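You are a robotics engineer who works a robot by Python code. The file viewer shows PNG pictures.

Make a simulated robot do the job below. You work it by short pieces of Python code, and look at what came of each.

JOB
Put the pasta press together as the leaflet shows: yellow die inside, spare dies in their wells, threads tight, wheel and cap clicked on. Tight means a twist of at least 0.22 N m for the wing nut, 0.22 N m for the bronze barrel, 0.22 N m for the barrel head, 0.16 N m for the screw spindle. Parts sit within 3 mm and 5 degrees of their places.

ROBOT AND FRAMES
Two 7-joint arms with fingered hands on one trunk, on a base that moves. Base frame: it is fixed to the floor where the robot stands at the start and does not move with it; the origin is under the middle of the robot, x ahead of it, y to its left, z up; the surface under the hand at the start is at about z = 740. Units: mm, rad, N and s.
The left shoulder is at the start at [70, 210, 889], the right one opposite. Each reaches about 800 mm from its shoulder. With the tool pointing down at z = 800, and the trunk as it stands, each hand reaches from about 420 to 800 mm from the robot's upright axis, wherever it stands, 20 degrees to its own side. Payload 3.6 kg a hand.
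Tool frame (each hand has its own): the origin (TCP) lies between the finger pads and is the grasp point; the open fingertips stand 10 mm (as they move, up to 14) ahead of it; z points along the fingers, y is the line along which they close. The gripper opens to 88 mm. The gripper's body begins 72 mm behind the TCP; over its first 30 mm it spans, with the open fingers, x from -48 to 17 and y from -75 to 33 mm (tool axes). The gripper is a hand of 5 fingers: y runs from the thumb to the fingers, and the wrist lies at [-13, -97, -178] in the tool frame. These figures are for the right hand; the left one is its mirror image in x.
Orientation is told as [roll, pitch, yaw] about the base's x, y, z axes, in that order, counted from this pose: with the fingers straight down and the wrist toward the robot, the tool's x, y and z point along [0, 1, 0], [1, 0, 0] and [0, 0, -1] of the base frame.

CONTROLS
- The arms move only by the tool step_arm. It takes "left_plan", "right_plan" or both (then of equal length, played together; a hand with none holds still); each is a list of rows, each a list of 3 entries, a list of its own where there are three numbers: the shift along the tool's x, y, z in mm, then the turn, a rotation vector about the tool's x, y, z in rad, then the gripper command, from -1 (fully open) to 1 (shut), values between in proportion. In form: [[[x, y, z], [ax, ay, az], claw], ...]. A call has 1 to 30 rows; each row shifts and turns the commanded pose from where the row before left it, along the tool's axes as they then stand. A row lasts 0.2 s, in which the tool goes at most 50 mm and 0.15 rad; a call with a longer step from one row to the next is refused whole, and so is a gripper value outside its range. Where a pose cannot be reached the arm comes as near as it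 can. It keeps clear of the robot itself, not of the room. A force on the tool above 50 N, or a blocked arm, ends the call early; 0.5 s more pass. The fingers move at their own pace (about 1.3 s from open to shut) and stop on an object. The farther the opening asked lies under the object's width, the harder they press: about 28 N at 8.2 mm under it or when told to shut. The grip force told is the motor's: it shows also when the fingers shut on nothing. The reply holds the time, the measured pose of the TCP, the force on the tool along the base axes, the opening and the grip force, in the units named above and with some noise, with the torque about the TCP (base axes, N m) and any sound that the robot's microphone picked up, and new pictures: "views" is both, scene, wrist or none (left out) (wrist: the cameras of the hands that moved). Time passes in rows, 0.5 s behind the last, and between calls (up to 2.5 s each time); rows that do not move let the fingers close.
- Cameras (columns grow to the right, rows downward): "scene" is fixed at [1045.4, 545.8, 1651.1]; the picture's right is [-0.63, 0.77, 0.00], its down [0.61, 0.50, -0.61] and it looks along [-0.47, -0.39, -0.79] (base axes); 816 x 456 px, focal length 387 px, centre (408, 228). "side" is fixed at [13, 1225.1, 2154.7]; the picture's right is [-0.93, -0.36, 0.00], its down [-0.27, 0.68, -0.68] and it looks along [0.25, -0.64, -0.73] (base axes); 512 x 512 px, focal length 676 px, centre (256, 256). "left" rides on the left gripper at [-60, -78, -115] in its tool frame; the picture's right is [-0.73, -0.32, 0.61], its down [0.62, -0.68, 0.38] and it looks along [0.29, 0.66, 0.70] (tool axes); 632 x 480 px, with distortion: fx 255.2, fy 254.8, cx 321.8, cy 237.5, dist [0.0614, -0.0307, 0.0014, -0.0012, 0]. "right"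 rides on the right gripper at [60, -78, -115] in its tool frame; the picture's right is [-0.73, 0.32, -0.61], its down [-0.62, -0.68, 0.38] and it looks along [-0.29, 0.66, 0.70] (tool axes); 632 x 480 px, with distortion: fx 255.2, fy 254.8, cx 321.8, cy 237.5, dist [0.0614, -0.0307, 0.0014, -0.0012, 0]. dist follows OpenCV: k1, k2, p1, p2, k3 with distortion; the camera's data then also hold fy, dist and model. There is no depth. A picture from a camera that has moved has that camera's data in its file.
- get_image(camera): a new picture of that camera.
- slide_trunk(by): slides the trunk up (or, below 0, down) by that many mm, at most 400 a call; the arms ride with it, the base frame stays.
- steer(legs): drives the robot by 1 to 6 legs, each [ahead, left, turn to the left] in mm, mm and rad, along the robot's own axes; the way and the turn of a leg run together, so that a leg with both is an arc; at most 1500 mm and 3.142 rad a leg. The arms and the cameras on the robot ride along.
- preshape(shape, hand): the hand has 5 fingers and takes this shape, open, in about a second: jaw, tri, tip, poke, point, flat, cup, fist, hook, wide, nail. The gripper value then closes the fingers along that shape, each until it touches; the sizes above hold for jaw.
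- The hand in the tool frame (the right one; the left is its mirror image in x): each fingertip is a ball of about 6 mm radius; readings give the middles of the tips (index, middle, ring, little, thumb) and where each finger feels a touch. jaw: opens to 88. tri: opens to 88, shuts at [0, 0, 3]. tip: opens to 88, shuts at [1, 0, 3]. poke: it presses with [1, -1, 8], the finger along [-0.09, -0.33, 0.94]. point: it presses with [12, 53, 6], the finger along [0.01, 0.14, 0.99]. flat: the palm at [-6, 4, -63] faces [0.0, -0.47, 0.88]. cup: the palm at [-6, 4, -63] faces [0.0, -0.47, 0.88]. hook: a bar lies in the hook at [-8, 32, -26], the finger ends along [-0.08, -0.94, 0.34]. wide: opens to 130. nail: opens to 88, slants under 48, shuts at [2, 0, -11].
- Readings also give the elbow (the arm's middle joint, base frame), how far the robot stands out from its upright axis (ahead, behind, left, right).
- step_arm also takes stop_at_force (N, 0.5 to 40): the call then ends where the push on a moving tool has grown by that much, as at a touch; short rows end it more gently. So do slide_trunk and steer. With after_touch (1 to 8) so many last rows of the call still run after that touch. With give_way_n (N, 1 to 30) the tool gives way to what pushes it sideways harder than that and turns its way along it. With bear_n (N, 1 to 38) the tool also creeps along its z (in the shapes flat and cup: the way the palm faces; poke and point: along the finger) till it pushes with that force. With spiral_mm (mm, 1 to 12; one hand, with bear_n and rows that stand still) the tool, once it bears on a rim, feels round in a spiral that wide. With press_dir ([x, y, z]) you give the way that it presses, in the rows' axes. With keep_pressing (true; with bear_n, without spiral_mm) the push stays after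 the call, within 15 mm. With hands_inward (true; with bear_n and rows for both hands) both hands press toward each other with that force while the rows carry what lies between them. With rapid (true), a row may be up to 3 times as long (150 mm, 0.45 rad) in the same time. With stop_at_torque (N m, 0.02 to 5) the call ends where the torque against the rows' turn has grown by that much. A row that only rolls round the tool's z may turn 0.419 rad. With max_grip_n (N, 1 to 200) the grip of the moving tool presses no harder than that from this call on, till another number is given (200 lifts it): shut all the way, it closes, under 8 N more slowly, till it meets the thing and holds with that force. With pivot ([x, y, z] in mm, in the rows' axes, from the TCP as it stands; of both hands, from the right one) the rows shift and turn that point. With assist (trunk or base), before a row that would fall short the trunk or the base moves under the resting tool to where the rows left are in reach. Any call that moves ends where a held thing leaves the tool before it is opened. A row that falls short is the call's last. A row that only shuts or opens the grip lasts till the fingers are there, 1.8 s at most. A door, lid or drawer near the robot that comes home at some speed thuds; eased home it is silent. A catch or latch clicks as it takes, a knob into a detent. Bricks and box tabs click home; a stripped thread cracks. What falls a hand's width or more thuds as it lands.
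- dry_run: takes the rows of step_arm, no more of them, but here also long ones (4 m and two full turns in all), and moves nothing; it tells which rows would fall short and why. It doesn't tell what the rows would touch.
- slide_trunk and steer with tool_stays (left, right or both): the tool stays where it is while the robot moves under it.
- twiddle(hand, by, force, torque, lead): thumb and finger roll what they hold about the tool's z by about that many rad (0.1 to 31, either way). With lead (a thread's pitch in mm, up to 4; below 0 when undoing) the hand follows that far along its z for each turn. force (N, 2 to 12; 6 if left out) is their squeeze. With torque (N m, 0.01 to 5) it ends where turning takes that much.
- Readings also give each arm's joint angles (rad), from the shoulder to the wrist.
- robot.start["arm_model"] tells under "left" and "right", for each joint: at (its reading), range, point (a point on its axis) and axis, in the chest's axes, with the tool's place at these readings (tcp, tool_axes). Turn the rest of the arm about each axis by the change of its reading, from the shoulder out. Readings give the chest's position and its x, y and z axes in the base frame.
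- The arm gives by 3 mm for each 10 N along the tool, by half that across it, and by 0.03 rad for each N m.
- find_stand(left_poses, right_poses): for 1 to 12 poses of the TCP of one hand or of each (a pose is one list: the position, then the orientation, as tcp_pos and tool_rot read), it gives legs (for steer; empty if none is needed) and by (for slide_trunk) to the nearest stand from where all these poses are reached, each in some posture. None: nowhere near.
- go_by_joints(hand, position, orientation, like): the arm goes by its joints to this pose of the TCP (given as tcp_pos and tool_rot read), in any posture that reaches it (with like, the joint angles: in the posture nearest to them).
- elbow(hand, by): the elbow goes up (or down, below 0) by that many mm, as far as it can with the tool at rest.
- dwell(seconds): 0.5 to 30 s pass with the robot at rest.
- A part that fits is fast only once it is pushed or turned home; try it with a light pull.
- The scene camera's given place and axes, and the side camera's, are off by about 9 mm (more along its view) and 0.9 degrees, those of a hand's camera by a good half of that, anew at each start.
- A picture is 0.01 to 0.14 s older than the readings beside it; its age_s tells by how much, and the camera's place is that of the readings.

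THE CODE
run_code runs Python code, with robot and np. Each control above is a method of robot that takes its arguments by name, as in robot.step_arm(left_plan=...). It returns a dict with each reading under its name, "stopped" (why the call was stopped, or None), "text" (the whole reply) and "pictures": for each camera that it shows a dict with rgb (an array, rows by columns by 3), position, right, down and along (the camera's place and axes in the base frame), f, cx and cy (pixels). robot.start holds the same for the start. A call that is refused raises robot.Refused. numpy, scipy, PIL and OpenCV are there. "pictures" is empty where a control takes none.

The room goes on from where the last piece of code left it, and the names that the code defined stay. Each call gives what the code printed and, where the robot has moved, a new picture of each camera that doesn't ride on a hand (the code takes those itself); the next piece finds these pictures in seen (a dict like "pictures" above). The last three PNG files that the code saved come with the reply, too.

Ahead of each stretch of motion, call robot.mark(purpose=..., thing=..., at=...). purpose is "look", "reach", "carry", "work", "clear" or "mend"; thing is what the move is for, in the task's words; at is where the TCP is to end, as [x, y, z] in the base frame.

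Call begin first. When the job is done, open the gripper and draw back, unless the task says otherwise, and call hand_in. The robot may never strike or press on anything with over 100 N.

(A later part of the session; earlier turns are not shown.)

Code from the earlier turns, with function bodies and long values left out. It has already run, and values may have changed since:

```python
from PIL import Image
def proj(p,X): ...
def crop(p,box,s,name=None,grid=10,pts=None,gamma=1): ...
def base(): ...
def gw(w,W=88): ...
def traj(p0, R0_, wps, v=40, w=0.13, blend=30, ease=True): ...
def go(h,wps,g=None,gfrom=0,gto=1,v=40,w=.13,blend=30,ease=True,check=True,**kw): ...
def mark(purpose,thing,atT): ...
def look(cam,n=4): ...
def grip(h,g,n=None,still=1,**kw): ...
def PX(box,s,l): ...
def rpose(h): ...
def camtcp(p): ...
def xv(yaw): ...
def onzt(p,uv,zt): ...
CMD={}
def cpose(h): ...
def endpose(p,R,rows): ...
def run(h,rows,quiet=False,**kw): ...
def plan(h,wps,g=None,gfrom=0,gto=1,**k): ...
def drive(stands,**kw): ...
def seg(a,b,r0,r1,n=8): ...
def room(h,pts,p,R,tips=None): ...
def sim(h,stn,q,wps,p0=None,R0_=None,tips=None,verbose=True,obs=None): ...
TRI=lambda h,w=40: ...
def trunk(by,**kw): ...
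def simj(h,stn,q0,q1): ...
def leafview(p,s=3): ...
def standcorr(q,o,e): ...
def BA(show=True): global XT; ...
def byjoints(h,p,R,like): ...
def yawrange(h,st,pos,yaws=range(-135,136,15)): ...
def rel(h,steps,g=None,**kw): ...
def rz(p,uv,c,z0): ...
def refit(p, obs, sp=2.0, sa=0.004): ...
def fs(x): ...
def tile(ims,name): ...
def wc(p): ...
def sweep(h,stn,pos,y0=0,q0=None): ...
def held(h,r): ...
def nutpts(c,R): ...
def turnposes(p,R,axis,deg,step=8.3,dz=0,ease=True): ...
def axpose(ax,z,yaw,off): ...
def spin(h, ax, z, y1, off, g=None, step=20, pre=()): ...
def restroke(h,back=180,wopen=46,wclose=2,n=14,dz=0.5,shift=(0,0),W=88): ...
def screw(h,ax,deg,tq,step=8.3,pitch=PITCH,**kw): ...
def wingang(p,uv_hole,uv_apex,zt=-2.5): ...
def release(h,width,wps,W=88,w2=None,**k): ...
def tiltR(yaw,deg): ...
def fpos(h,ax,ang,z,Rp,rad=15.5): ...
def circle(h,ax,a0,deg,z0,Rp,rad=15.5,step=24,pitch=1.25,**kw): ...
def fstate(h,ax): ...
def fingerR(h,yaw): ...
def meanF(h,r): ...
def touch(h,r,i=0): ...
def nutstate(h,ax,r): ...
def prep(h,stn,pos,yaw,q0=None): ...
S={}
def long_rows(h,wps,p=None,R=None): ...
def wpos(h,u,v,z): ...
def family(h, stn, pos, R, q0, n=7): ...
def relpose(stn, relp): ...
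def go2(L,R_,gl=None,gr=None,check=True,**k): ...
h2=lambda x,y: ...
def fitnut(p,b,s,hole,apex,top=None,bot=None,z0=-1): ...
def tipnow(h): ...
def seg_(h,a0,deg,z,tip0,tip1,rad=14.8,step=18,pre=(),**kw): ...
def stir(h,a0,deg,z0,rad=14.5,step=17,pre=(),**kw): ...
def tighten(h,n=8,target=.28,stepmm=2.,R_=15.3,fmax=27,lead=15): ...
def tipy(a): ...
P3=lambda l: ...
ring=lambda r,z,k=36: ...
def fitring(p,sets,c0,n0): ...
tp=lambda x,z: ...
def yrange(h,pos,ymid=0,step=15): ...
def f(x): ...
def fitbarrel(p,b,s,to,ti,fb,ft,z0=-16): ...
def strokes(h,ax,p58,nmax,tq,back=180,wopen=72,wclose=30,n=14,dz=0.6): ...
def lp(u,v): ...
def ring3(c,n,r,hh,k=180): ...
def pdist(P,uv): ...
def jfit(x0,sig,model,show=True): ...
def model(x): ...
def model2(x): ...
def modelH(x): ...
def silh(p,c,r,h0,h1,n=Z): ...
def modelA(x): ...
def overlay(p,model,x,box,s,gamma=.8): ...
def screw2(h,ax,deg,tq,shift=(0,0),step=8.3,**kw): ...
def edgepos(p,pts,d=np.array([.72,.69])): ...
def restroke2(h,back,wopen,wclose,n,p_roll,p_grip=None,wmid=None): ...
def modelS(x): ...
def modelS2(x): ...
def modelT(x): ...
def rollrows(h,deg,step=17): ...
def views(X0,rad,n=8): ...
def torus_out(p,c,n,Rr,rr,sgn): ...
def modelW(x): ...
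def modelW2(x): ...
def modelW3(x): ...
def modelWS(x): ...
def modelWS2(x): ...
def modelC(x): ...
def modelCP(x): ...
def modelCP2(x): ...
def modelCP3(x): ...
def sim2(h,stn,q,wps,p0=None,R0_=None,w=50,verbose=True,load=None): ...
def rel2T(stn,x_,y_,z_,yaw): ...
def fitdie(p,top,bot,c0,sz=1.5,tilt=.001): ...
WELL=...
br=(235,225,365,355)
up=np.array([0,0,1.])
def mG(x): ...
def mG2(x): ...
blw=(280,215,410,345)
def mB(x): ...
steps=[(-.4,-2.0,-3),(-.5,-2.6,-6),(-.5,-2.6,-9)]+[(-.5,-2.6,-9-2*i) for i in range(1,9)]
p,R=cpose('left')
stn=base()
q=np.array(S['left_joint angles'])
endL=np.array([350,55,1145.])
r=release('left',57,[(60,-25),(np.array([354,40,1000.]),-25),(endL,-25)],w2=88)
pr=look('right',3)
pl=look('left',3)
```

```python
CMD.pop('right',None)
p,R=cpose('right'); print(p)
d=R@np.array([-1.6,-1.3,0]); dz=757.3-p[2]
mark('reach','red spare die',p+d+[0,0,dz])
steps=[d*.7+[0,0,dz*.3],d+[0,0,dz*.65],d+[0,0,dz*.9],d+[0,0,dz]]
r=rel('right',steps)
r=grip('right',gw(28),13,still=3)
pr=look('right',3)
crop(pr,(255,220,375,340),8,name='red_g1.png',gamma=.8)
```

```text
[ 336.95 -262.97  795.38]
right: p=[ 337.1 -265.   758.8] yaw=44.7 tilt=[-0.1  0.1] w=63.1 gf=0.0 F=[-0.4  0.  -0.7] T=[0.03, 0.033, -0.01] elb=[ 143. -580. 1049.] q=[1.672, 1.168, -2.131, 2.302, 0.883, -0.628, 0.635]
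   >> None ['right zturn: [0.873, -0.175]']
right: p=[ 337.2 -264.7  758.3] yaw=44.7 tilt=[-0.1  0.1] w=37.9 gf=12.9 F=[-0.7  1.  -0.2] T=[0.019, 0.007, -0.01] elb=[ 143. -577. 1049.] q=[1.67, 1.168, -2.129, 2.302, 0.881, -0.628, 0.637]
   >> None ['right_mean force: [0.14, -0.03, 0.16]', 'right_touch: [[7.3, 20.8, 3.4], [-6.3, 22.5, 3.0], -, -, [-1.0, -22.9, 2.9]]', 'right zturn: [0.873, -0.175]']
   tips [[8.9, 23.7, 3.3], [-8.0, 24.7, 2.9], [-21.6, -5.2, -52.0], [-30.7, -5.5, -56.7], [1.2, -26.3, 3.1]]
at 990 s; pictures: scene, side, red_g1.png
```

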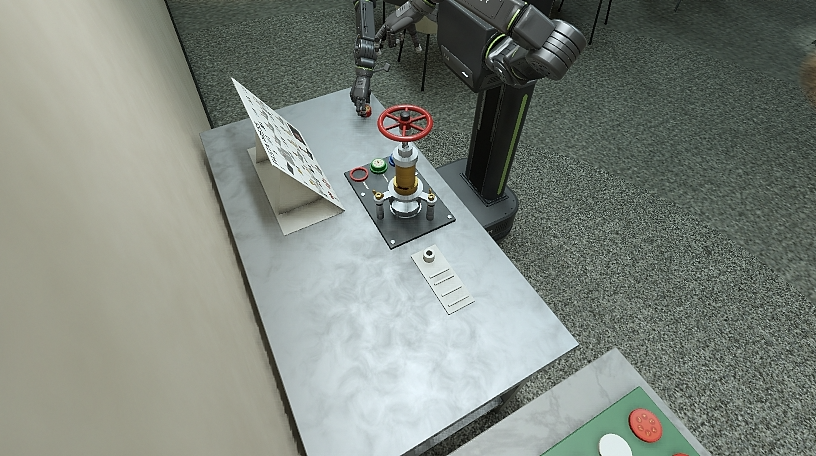

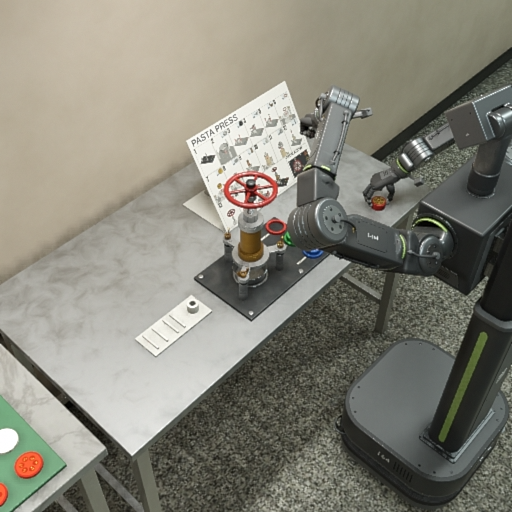

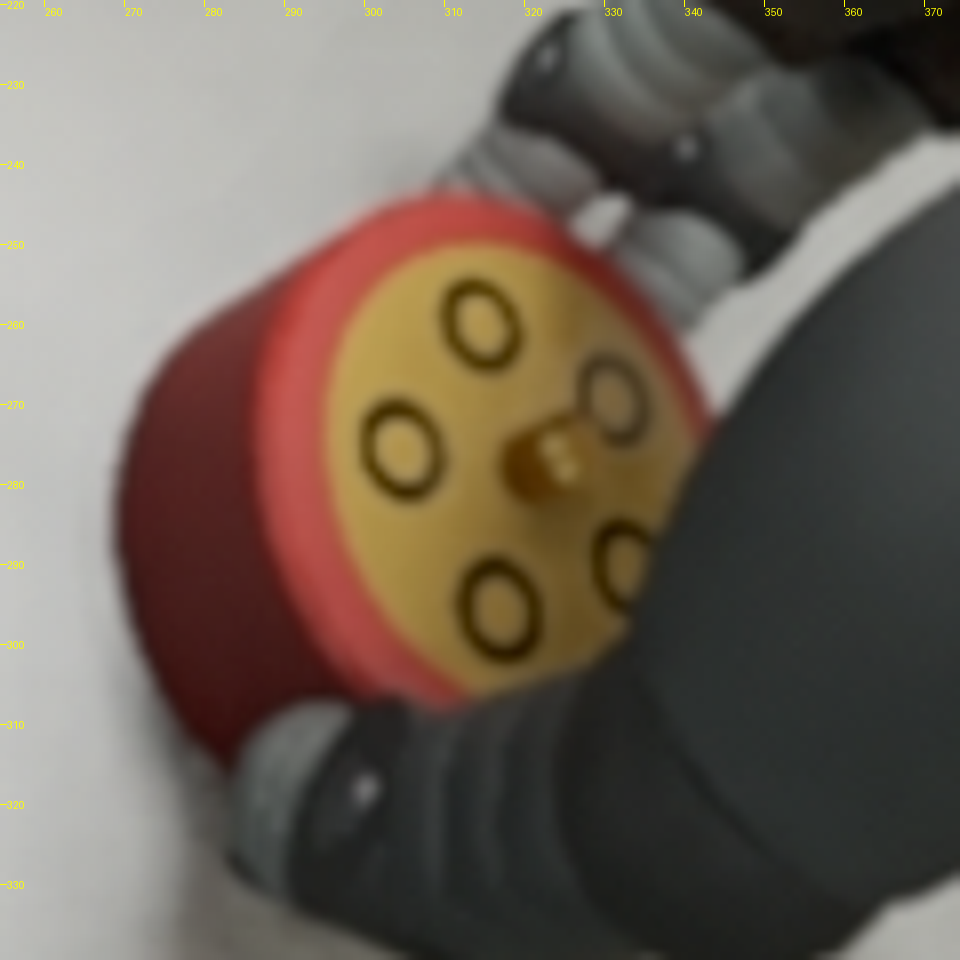

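```python
bx=(255,220,375,340)
top=PX(bx,8,[(450,189),(360,212),(285,295),(255,410),(275,550),(330,660),(540,210),(620,280),(690,370)])
bot=PX(bx,8,[(180,345),(130,420),(113,520),(135,635),(195,740)])
pc,Rc=camtcp(pr)
cR,xR=fitdie(pr,top,bot,(338.5,-264,739.5))
print('die in tool',(cR-pc)@Rc, cR-pc)
off=cR-pc
tgt=np.array([*(WELL['red']+[0.8,0]-off[:2]),791.5]); print(tgt)
p,R=cpose('right')
wps=[(p+np.array([0,0,55.]),45),(np.array([tgt[0]-12,tgt[1]-25,820.]),45),(tgt,45)]
sim2('right',base(),np.array(S['right_joint angles']),wps,p0=p,R0_=R,w=46)
rows=plan('right',wps); print(len(rows), robot.dry_run(right_plan=rows)['text'][:100])
print(np.round([q[0] for q in traj(p,R,wps)],0))
```

```text
a=340.52±0.66  l=-263.07±0.24  z=738.92±0.98  r=23.16±0.14  h=21.06±0.27  ta=0.00±0.00  tl=0.00±0.00 | rms px 0.38
die in tool [-1.43  3.14 18.51] [  3.19   1.2  -18.52]
[493.01  32.5  791.5 ]
  err 0.0 marg 0.17 reach 286-506 leaf/wall [ 81. 210. 384. 455.] hand {} arm {} elb [ 313. -300. 1048.] q [ 1.59  0.07 -1.87  1.33  1.26 -0.73  0.67]
12 every row is in reach
right fingertips at the last pose, as now bent (base frame): [[490.0, -133.0, 
[[ 337. -265.  777.]
 [ 341. -258.  806.]
 [ 358. -226.  814.]
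 [ 375. -193.  815.]
 [ 392. -160.  816.]
 [ 410. -127.  816.]
 [ 427.  -94.  817.]
 [ 445.  -61.  818.]
 [ 462.  -28.  819.]
 [ 480.    5.  816.]
 [ 489.   24.  801.]
 [ 493.   32.  792.]]
at 990 s; pictures: scene, side
```

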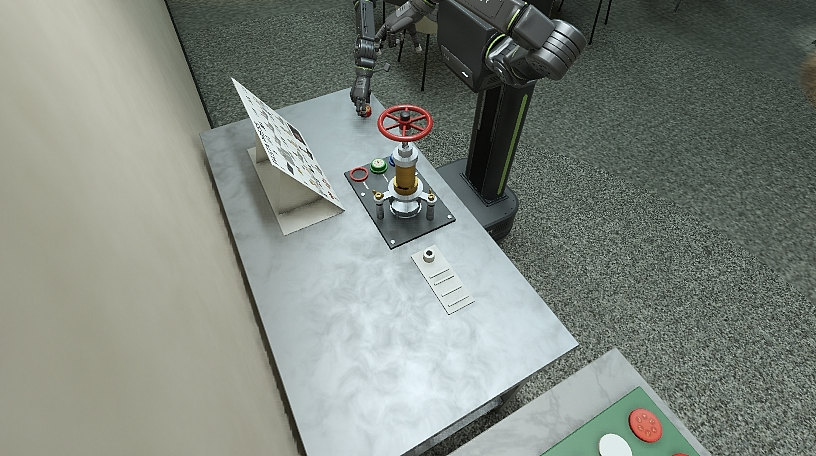

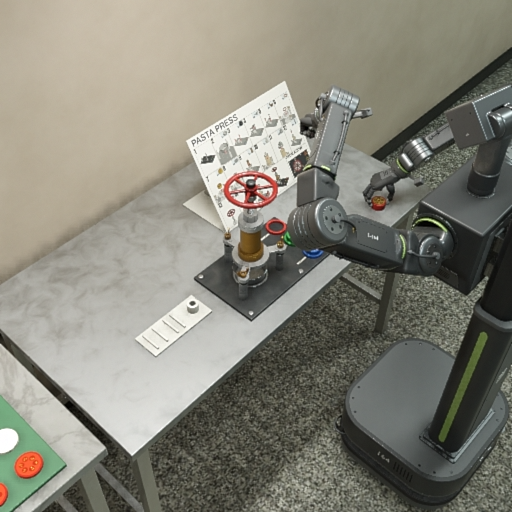

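```python
mark('carry','red spare die',(tgt[0],tgt[1],771))
r=go('right',wps)
pr=look('right',3)
crop(pr,br,8,name='red_w1.png',gamma=.8)
```

```text
right: p=[493.3  33.9 794.2] yaw=45.2 tilt=[-0.1  0.1] w=37.1 gf=12.7 F=[ 0.   0.  -1.8] T=[-0.002, -0.022, 0.02] elb=[ 311. -298. 1052.] q=[1.618, 0.065, -1.887, 1.339, 1.288, -0.721, 0.675]
   >> None ['right_touch: [[7.4, 21.5, 2.5], [-6.6, 21.8, 3.9], -, -, [-0.6, -23.0, 2.7]]', 'right zturn: [1.396, -1.222]']
at 993 s; pictures: scene, side, red_w1.png
```

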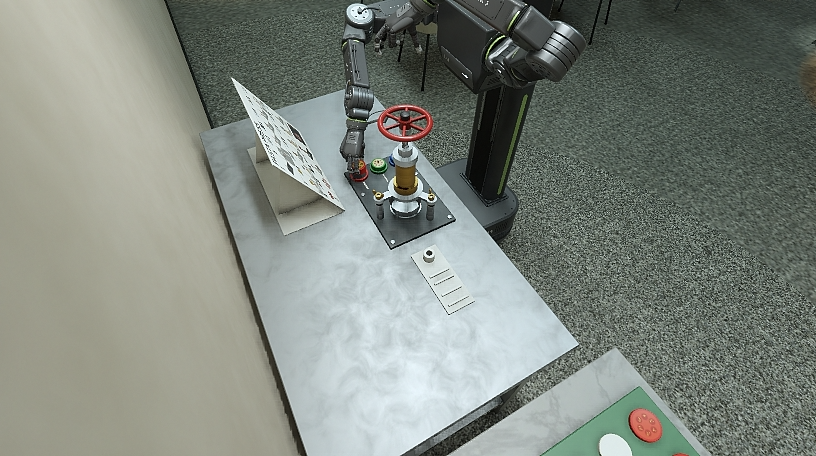

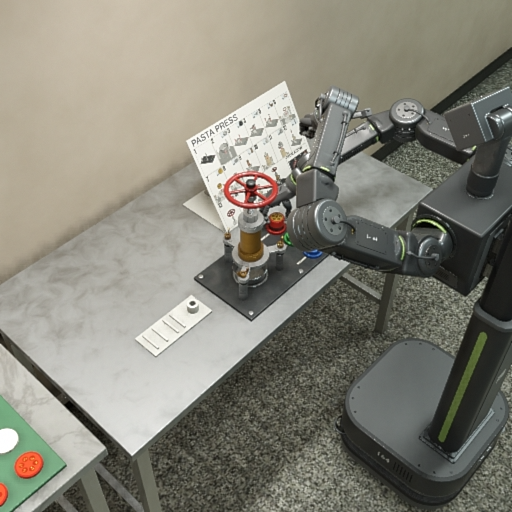

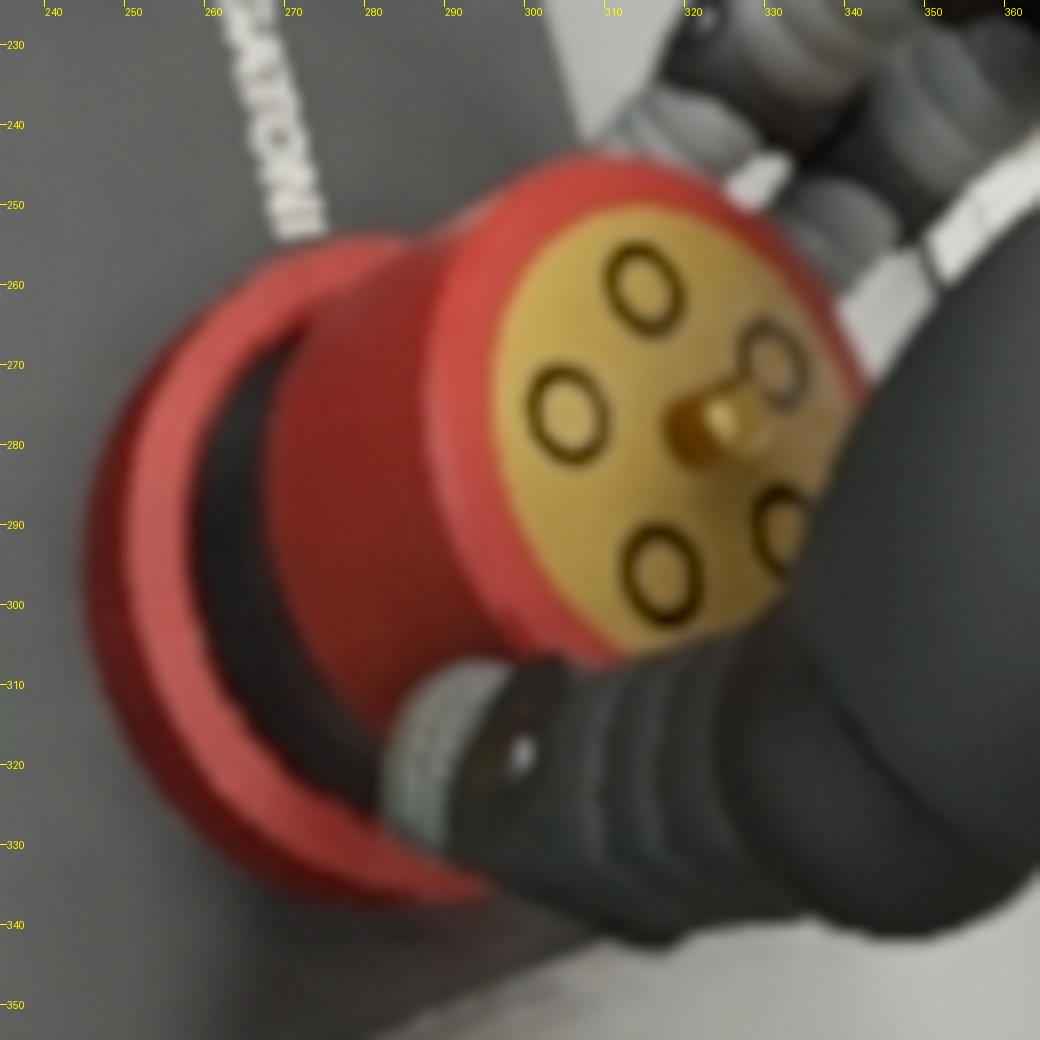

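```python
dtop=PX(br,8,[(610,152),(520,178),(450,260),(422,380),(442,515),(500,625),(590,672),(710,183),(800,260),(860,355)])
dbot=PX(br,8,[(315,315),(275,400),(263,490),(285,605),(350,715)])
wo=PX(br,8,[(370,234),(280,258),(180,345),(128,480),(130,610),(180,740),(280,850),(400,895),(460,897)])
wi=PX(br,8,[(300,322),(230,375),(190,480),(192,590),(235,700),(310,785),(370,822)])
wb=PX(br,8,[(115,410),(82,560),(112,710),(195,840),(300,900)])
def mR(x):
    c=np.array([x['a'],x['l'],x['z']]); n=np.array([np.radians(x['ta']),np.radians(x['tl']),1])
    w=np.array([x['wa'],x['wl'],x['wz']])
    return [(pr,dtop,ring3(c,n,x['r'],x['h'])),(pr,dbot,ring3(c,n,x['r'],0)),(pr,wo,ring3(w,up,x['ro'],0)),(pr,wi,ring3(w,up,x['ri'],0)),(pr,wb,ring3(w,up,x['ro'],-x['wh']))]
pc,Rc=camtcp(pr); print(pc, rpose('right')[0])
xR2=jfit(dict(a=496,l=34,z=pc[2]-18.4,r=23.12,h=21.2,ta=0,tl=0,wa=495.4,wl=33.6,wz=759.8,ro=29.55,ri=24.4,wh=8.7),dict(z=1.0,r=.1,h=.3,ta=1,tl=1,wz=1.0,ro=.2,ri=.2,wh=.4),mR)
crop(pr,br,8,name='red_w2.png',pts=np.concatenate([proj(q,P[::3]) for q,uv,P in mR(xR2)]),gamma=.8)
print(xR2['wa']-xR2['a'],xR2['wl']-xR2['l'])
```

```text
[493.58  35.07 794.83] [493.06  32.73 793.6 ]
a=494.82±0.62  l=35.68±0.32  z=777.06±0.94  r=23.12±0.10  h=21.81±0.37  ta=2.39±0.47  tl=0.27±0.59  wa=498.37±0.47  wl=35.81±0.13  wz=759.93±0.80  ro=29.67±0.14  ri=24.29±0.15  wh=8.72±0.30 | rms px 0.71
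3.55239775325839 0.12893793474444948
at 993 s; pictures: red_w2.png
```

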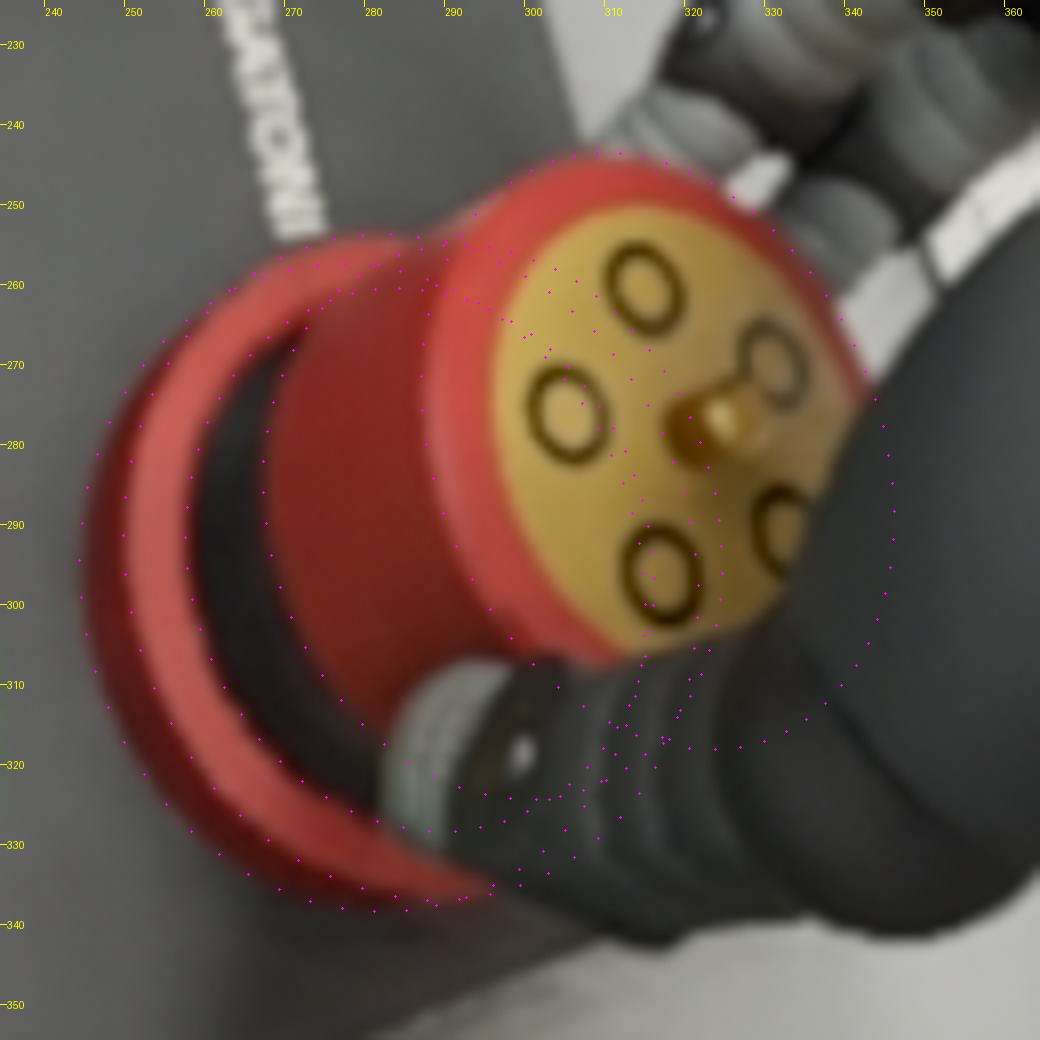

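```python
CMD.pop('right',None)
p,R=cpose('right'); print(p)
mark('carry','red spare die',p+np.array([2.4,.2,-23]))
steps=[(1.8,.2,-4),(2.4,.2,-9),(2.4,.2,-13)]+[(2.4,.2,-13-2*i) for i in range(1,9)]
r=rel('right',steps,stop_at_force=3)
print(r['stopped'])
pr=look('right',3)
crop(pr,br,8,name='red_in1.png',gamma=.8)
print(camtcp(pr)[0])
```

```text
[493.32  33.9  794.21]
right: p=[496.4  33.  775.7] yaw=45.2 tilt=[-0.1  0.1] w=37.2 gf=13.1 F=[ 0.3  0.4 -1.9] T=[0.017, -0.015, 0.05] elb=[ 312. -298. 1041.] q=[1.58, 0.056, -1.895, 1.306, 1.265, -0.7, 0.668]
   >> stopped in row 7 (right hand): the force on the tool changed by as much as was asked; the commanded pose now lies on the row's line, as far along as the tool got ['right_touch: [[7.5, 21.2, 2.7], [-6.1, 21.8, 3.7], -, -, [1.8, -23.3, 2.6]]', 'right zturn: [1.396, -1.047]', "stopped in row 7 (right hand): the force on the tool changed by as much as was asked; the commanded pose now lies on the row's line, as far along as the tool got"]
stopped in row 7 (right hand): the force on the tool changed by as much as was asked; the commanded pose now lies on the row's line, as far along as the tool got
[496.92  33.16 775.8 ]
at 995 s; pictures: scene, side, red_in1.png
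```

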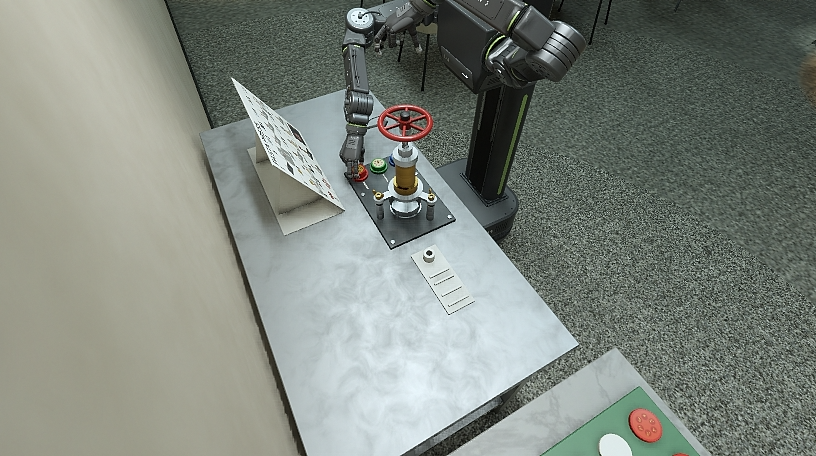

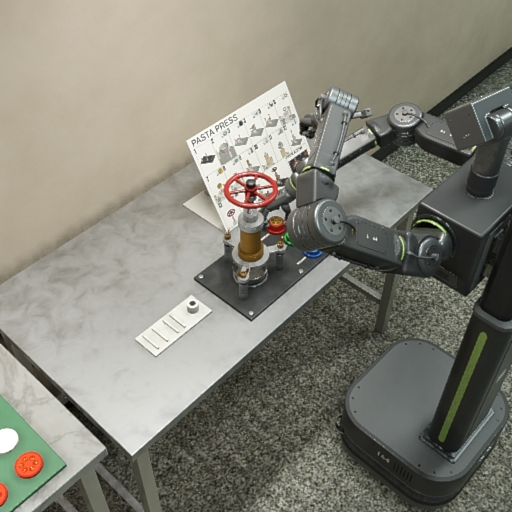

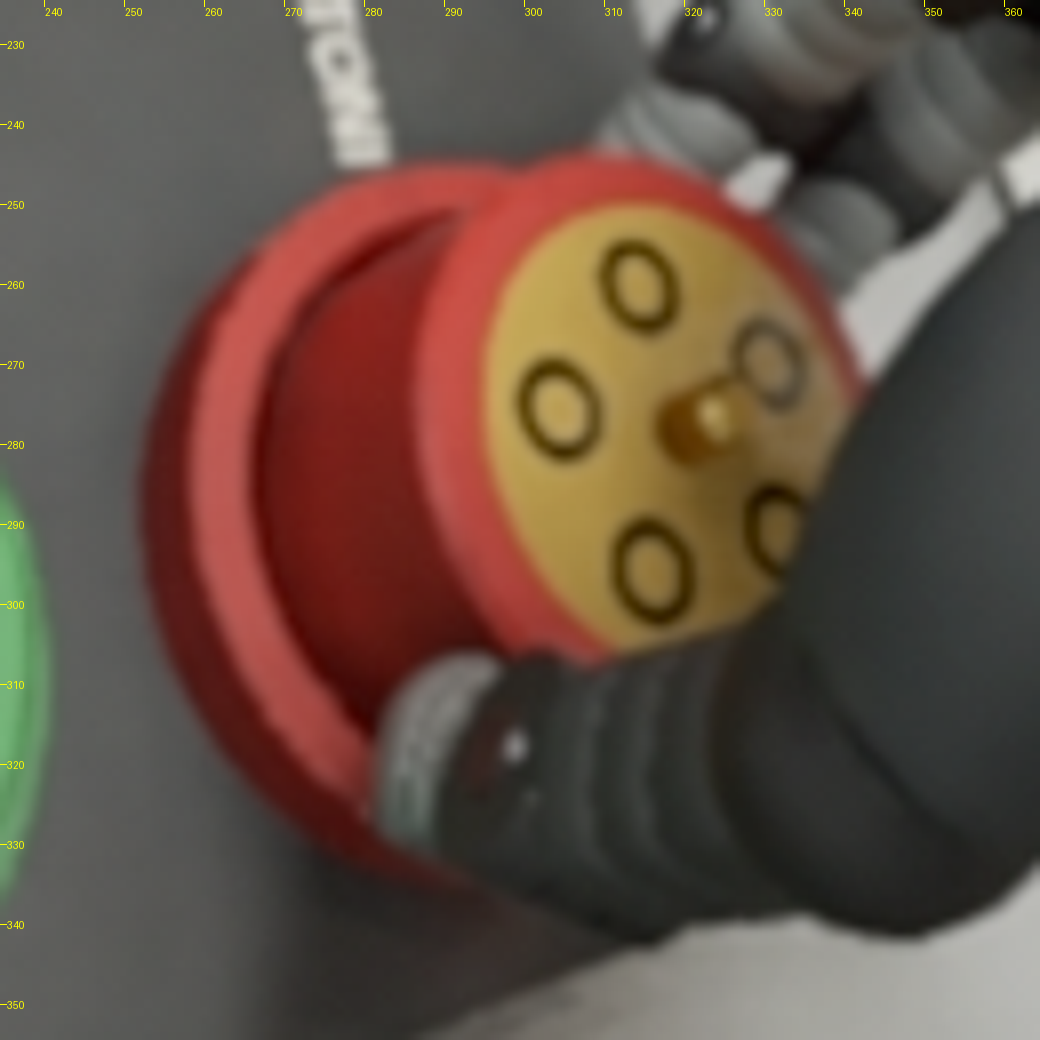

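```python
CMD.pop('right',None)
p,R=cpose('right'); print(p)
steps=[(-.7,.2,-1)]+[(-.7,.2,-1-1.5*i) for i in range(1,7)]
r=rel('right',steps,stop_at_force=4)
print(r['stopped'])
pr=look('right',3)
crop(pr,br,8,name='red_in2.png',gamma=.8)
print(camtcp(pr)[0])
```

```text
[496.42  33.02 775.7 ]
right: p=[496.5  33.7 772.1] yaw=45.2 tilt=[-0.1  0.1] w=37.1 gf=13.0 F=[-1.  -1.  -0.1] T=[0.015, -0.037, 0.01] elb=[ 313. -296. 1041.] q=[1.571, 0.052, -1.895, 1.3, 1.255, -0.696, 0.67]
   >> stopped in row 7 (right hand): the force on the tool changed by as much as was asked; the commanded pose now lies on the row's line, as far along as the tool got ['right_touch: [[6.5, 21.7, 3.5], [-7.7, 21.0, 3.8], -, -, [0.5, -23.6, 3.6]]', 'right zturn: [1.396, -1.047]', "stopped in row 7 (right hand): the force on the tool changed by as much as was asked; the commanded pose now lies on the row's line, as far along as the tool got"]
stopped in row 7 (right hand): the force on the tool changed by as much as was asked; the commanded pose now lies on the row's line, as far along as the tool got
[496.92  34.08 772.28]
at 997 s; pictures: scene, side, red_in2.png
```

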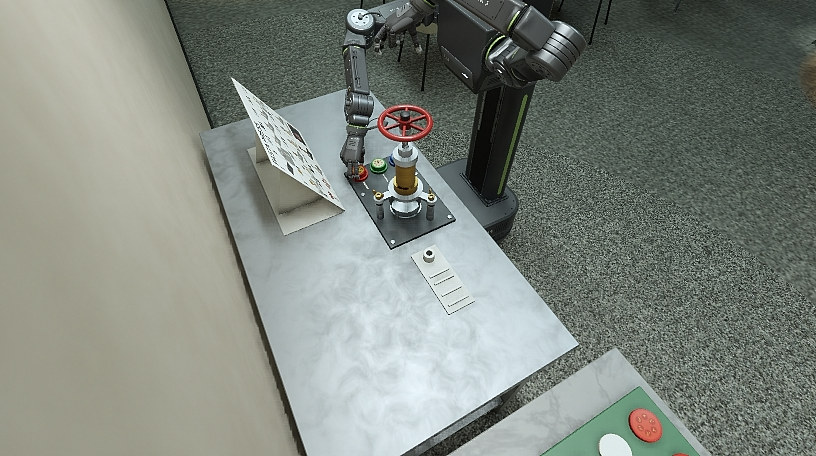

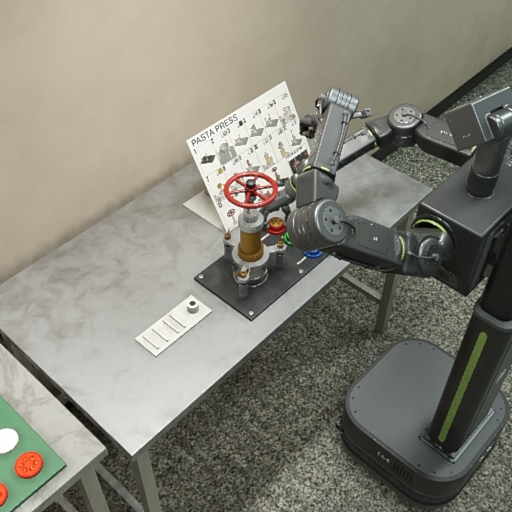

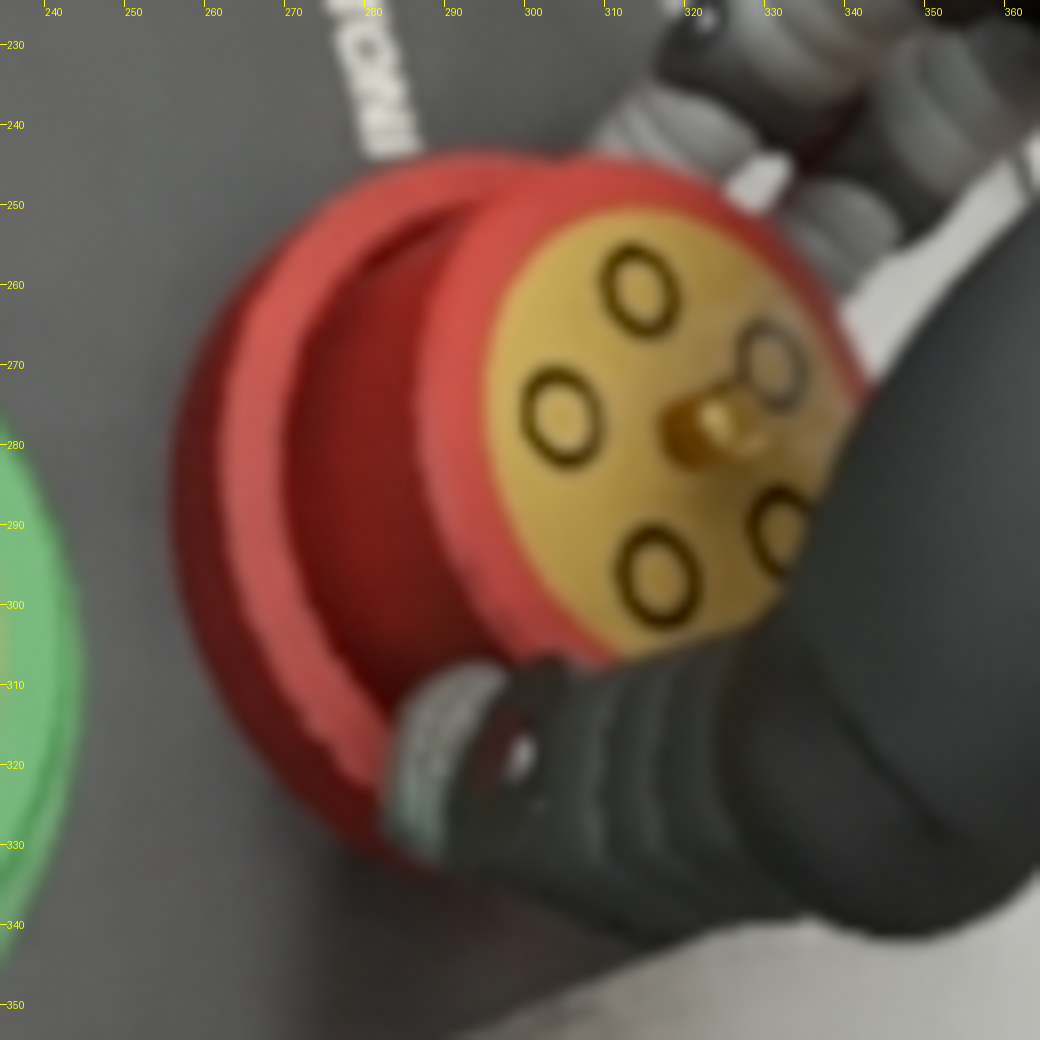

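```python
CMD.pop('right',None)
p,R=cpose('right')
e1=p+np.array([-10,-25,75.])
mark('clear','red spare die',e1)
r=release('right',57,[(45,45),(e1,45)],w2=88)
pr=look('right',4)
Image.fromarray(np.asarray(pr['rgb']).astype(np.uint8)).resize((1264,960),Image.BICUBIC).save('dies_all.png')
print([np.round(proj(pr,np.array([[*WELL[k],765.]]))) for k in WELL])
```

```text
right: p=[483.9   7.4 845.7] yaw=45.2 tilt=[-0.1  0.1] w=80.8 gf=0.1 F=[-0.3 -0.4  0.3] T=[0.005, -0.041, 0.02] elb=[ 307. -332. 1084.] q=[1.719, 0.175, -1.836, 1.487, 1.344, -0.792, 0.672]
   >> None ['right zturn: [1.396, -1.222]']
[array([[261., 276.]]), array([[170., 290.]]), array([[ 15., 313.]])]
at 1000 s; pictures: scene, side, dies_all.png
```

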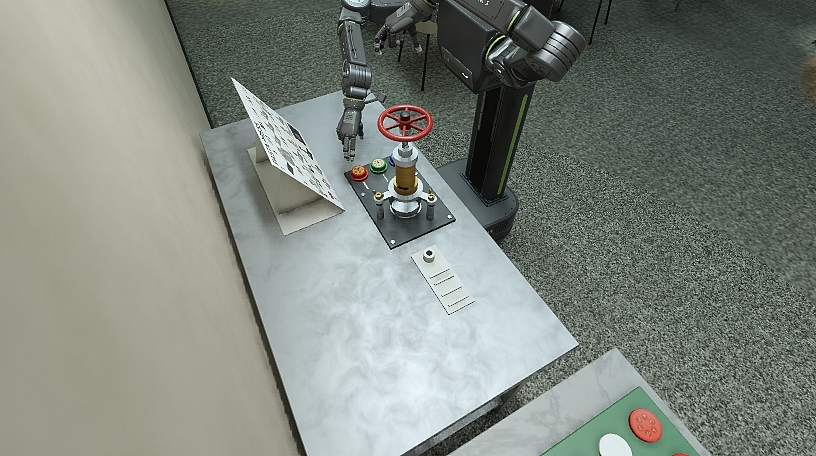

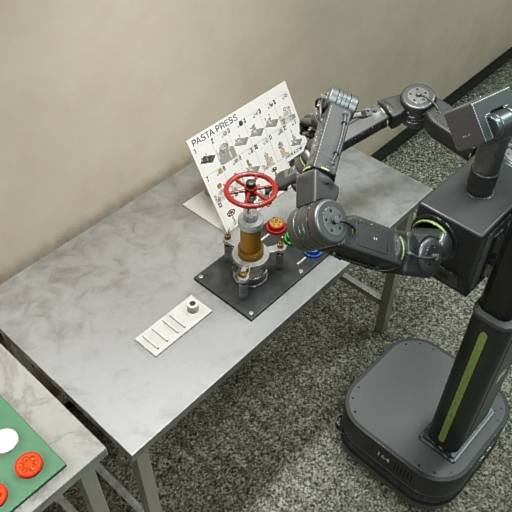

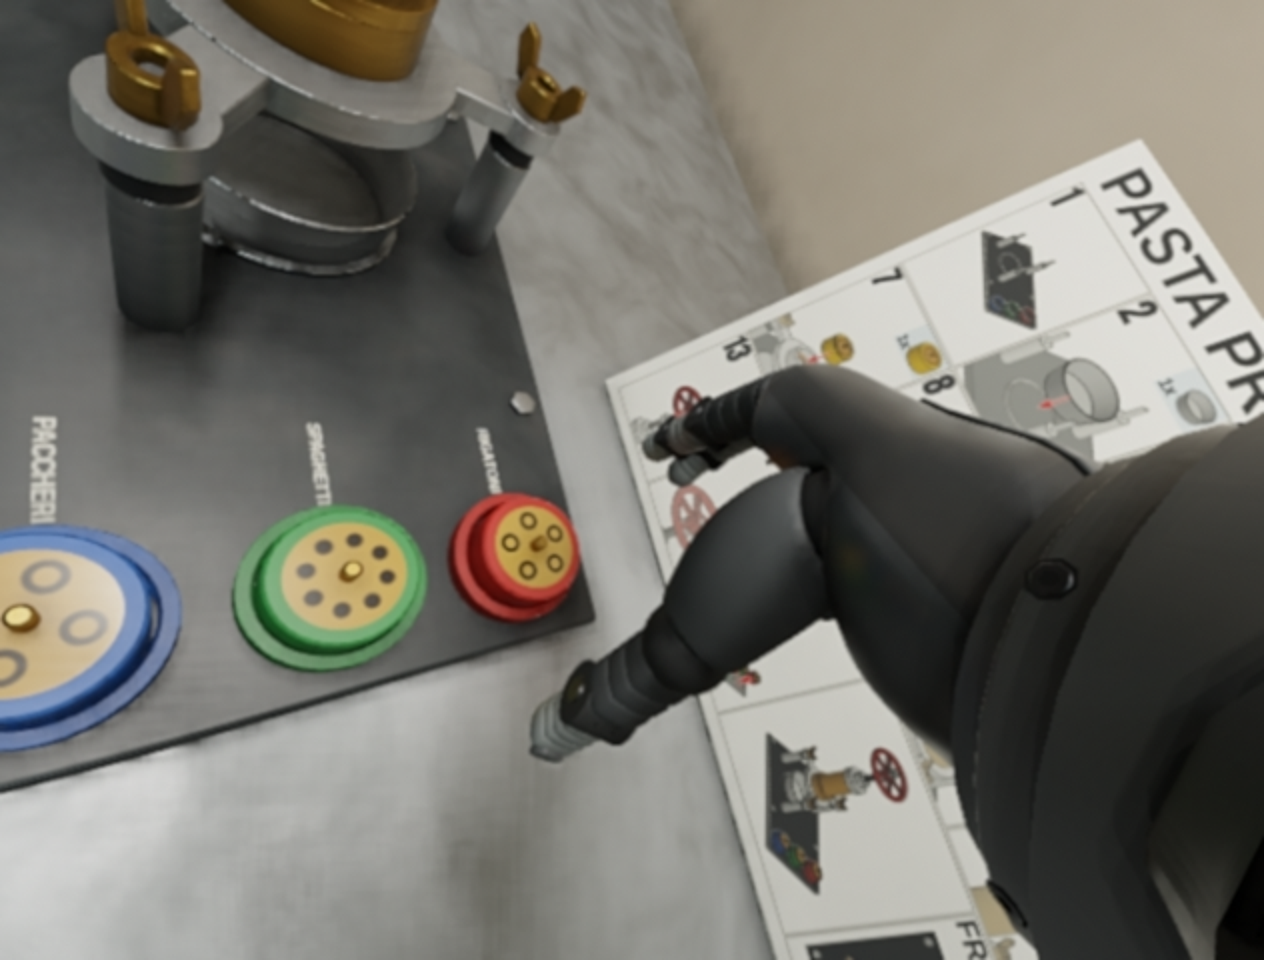

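```python
b1=(215,238,300,320); b2=(108,243,222,343); b3=(0,252,100,382)
crop(pr,b1,11,name='fin_red.png',gamma=.8); crop(pr,b2,9,name='fin_green.png',gamma=.8); crop(pr,b3,8,name='fin_blue.png',gamma=.8)
```

```text
at 1000 s; pictures: fin_red.png, fin_green.png, fin_blue.png
```

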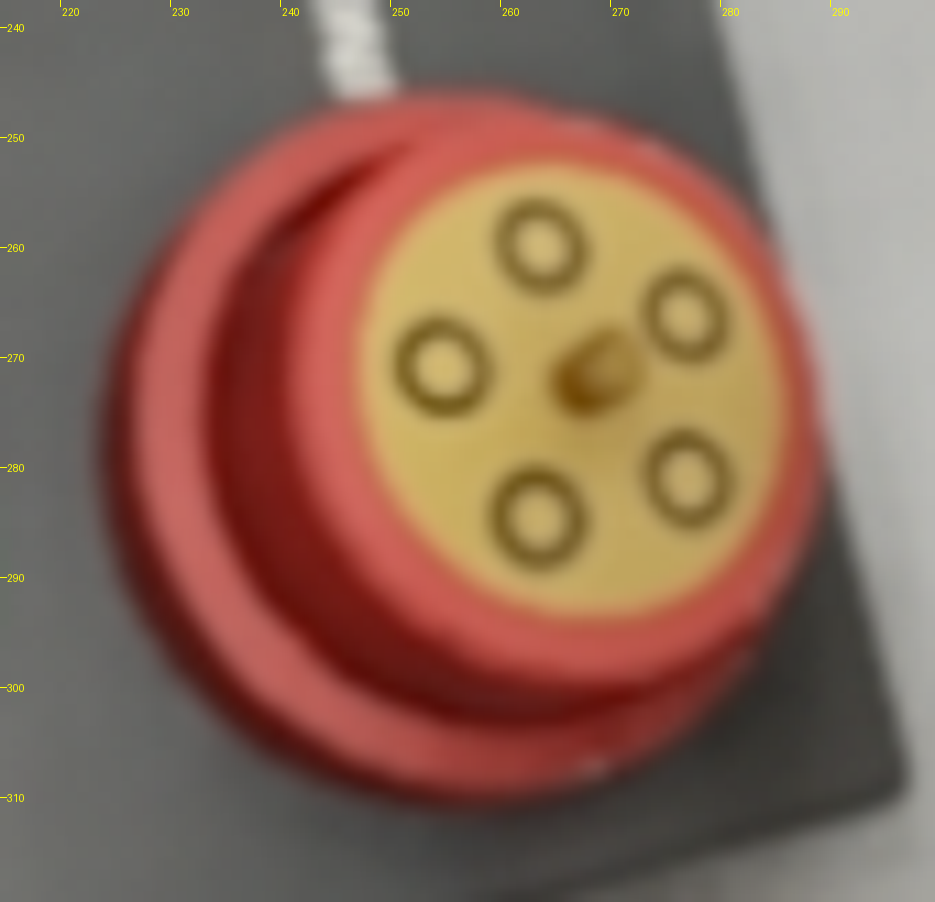

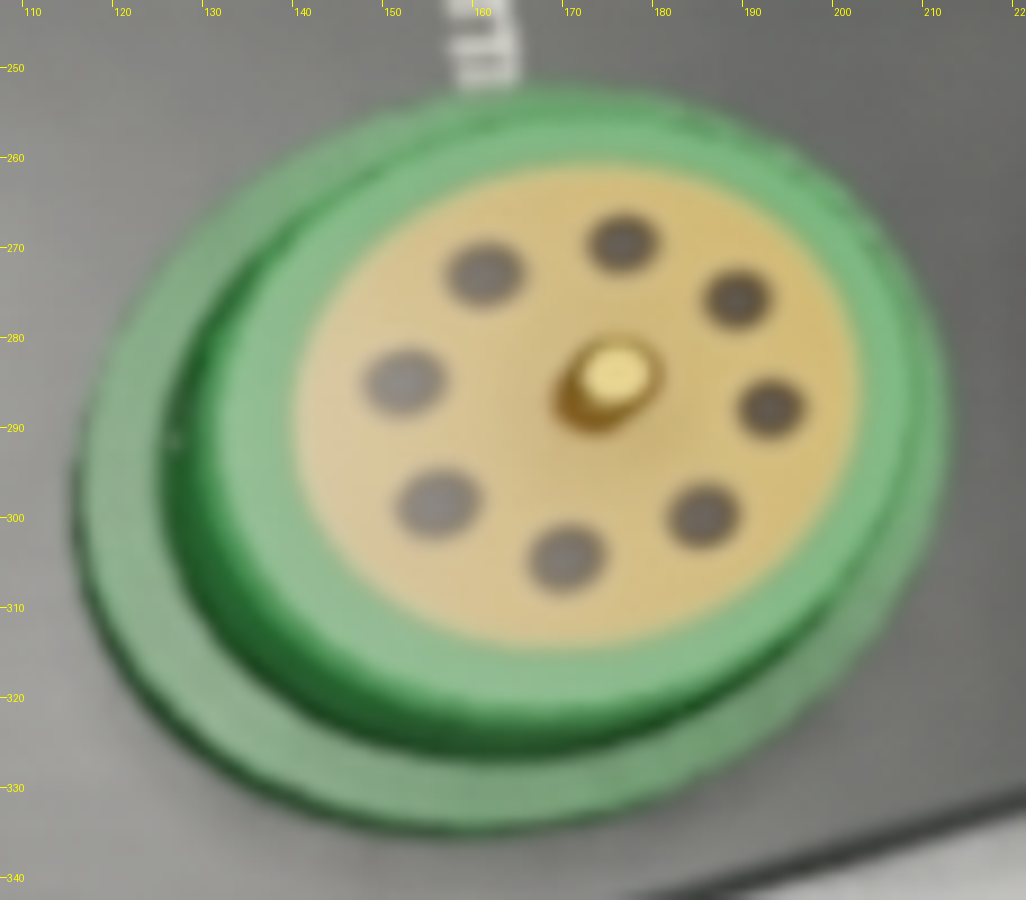

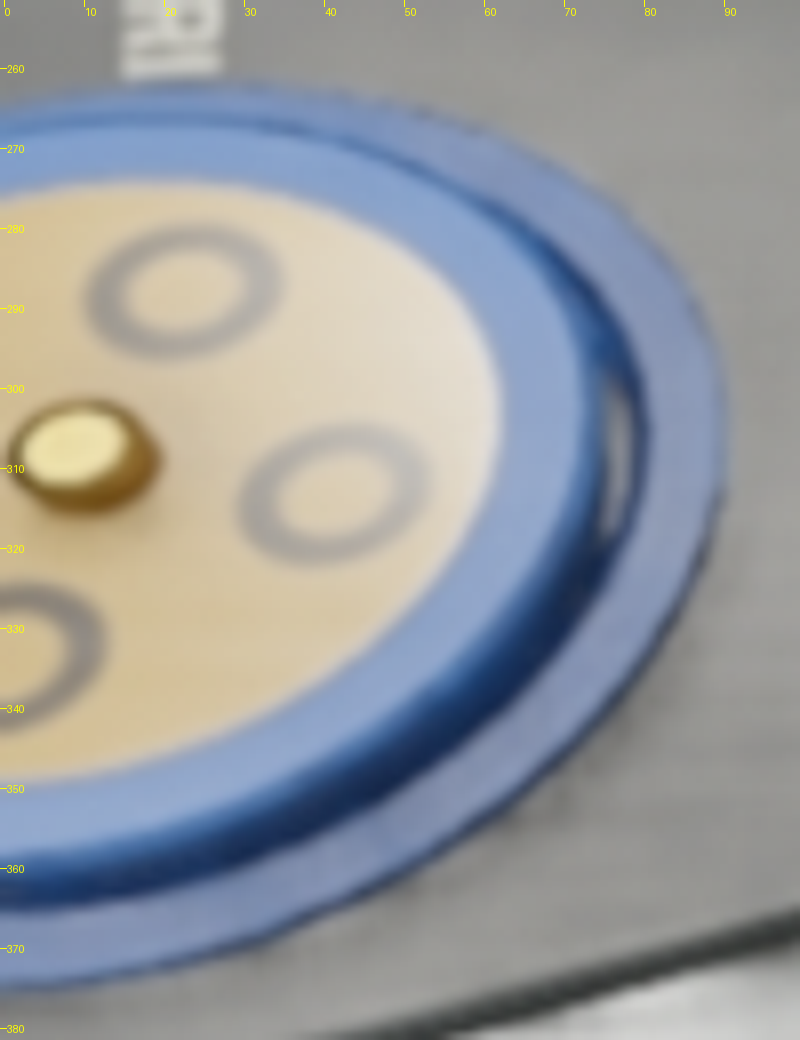

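```python
D={'red':(PX(b1,11,[(550,162),(450,188),(380,260),(357,370),(385,490),(460,570),(590,618),(700,585),(765,500),(785,400),(755,285),(660,190)]),
          PX(b1,11,[(450,92),(340,104),(240,165),(160,280),(133,420),(160,560),(240,690),(350,770),(480,797),(600,775),(700,712)])),
   'green':(PX(b2,9,[(600,162),(480,182),(370,250),(310,340),(293,430),(325,530),(410,610),(550,651),(700,615),(810,530),(860,400),(830,280),(740,195)]),
          PX(b2,9,[(560,85),(400,112),(260,185),(140,305),(84,470),(110,630),(220,755),(440,824),(620,805),(790,715),(900,590),(950,430),(915,280),(810,165),(690,102)])),
   'blue':(PX(b3,8,[(20,196),(160,180),(300,200),(420,260),(485,340),(500,420),(470,530),(380,640),(240,725),(100,770),(15,781)]),
          PX(b3,8,[(30,102),(180,83),(340,92),(500,135),(630,215),(705,310),(728,420),(705,550),(620,690),(480,820),(300,920),(130,974),(20,988)]))}
for k,(face,wo) in D.items():
    def m(x):
        c=np.array([x['a'],x['l'],x['z']]); n=np.array([np.radians(x['ta']),np.radians(x['tl']),1])
        return [(pr,face,ring3(c,n,x['rf'],0)),(pr,wo,ring3(np.array([x['wa'],x['wl'],x['wz']]),up,29.5,0))]
    x=jfit(dict(a=WELL[k][0],l=WELL[k][1],z=772,rf=18,ta=0,tl=0,wa=WELL[k][0],wl=WELL[k][1],wz=760),dict(rf=.1,ta=10,tl=10,z=20,wz=20),m)
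    print(k,'off',round(x['a']-x['wa'],1),round(x['l']-x['wl'],1),'top over rim',round(x['z']-x['wz'],1))
```

```text
a=494.61±1.11  l=32.90±0.45  z=778.79±1.95  rf=18.00±0.10  ta=-0.70±1.43  tl=-1.18±1.45  wa=496.90±0.46  wl=34.37±0.24  wz=759.75±1.12 | rms px 0.23
red off -2.3 -1.5 top over rim 19.0
a=426.12±0.32  l=32.90±0.35  z=776.78±1.57  rf=18.00±0.10  ta=1.05±1.79  tl=-1.47±1.83  wa=427.82±0.14  wl=34.70±0.15  wz=756.24±0.56 | rms px 0.29
green off -1.7 -1.8 top over rim 20.5
a=356.69±0.20  l=33.45±0.45  z=773.67±2.47  rf=18.00±0.10  ta=-0.08±3.80  tl=-3.09±4.07  wa=356.60±0.08  wl=33.96±0.12  wz=758.01±0.56 | rms px 0.11
blue off 0.1 -0.5 top over rim 15.7
at 1000 s; pictures: none, as the robot has not moved
```

```python
rim={'red':PX(b1,11,[(289,380),(310,500),(370,600),(470,665),(600,685),(720,650),(800,550),(825,420),(785,270),(700,175),(600,125)]),
     'green':PX(b2,9,[(207,430),(240,560),(330,660),(450,712),(600,715),(750,660),(860,550),(918,400)]),
     'blue':PX(b3,8,[(20,128),(180,118),(350,143),(490,205),(570,300),(600,400),(575,530),(490,660),(340,775),(170,845),(20,872)])}
x0=dict(rf=18.4,ro=29.5,dh=.5); sg=dict(rf=1,ro=.3,dh=.5)
for k in D:
    for n_,v,s in [('da',0,1),('dl',0,1),('h',12.5,20),('wa',WELL[k][0],20),('wl',WELL[k][1],20),('wz',759,1.5)]: x0[k[0]+n_]=v; sg[k[0]+n_]=s
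def m(x):
    o=[]
    for k,(face,wo) in D.items():
        g=lambda n_:x[k[0]+n_]; w=np.array([g('wa'),g('wl'),g('wz')]); c=w+[g('da'),g('dl'),g('h')]
        o+=[(pr,face,ring3(c,up,x['rf'],x['dh'])),(pr,rim[k],ring3(c,up,23.15,0)),(pr,wo,ring3(w,up,x['ro'],0))]
    return o
x=jfit(x0,sg,m)
```

```text
rf=18.34±0.05  ro=29.32±0.12  dh=1.66±0.25  rda=-0.25±0.59  rdl=-0.79±0.27  rh=13.95±1.17  rwa=496.39±0.51  rwl=34.17±0.24  rwz=760.56±1.08  gda=-0.43±0.25  gdl=-0.46±0.25  gh=13.04±1.15  gwa=427.51±0.22  gwl=34.39±0.22  gwz=757.71±0.96  bda=-0.41±0.16  bdl=-0.12±0.24  bh=12.10±1.10  bwa=356.77±0.14  bwl=33.70±0.20  bwz=759.25±0.93 | rms px 0.29
at 1000 s; pictures: none, as the robot has not moved
```

```python
endR=np.array([400,-150,930.])
mark('clear','red spare die',endR)
r=go('right',[(endR,45)])
pl=look('left',4); pr=look('right',4); ps=look('scene',4); pd_=look('side',4)
Image.fromarray(np.asarray(pl['rgb']).astype(np.uint8)).resize((1264,960),Image.BICUBIC).save('final_left.png')
Image.fromarray(np.asarray(pr['rgb']).astype(np.uint8)).resize((1264,960),Image.BICUBIC).save('final_right.png')
crop(ps,(335,95,485,325),5,name='final_scene.png',grid=0)
print(S['left_gripper_width'], S['right_gripper_width'])
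```

```text
right: p=[ 398.5 -152.1  929.7] yaw=44.7 tilt=[ 0.1 -0.2] w=80.8 gf=0.1 F=[-0.2  0.1  0.7] T=[-0.006, -0.013, 0.0] elb=[ 226. -499. 1126.] q=[1.934, 0.771, -1.784, 2.114, 1.435, -0.932, 0.651]
   >> None ['right zturn: [2.269, -1.745]']
85.6 80.8
at 1006 s; pictures: scene, side, final_left.png, final_right.png, final_scene.png
```

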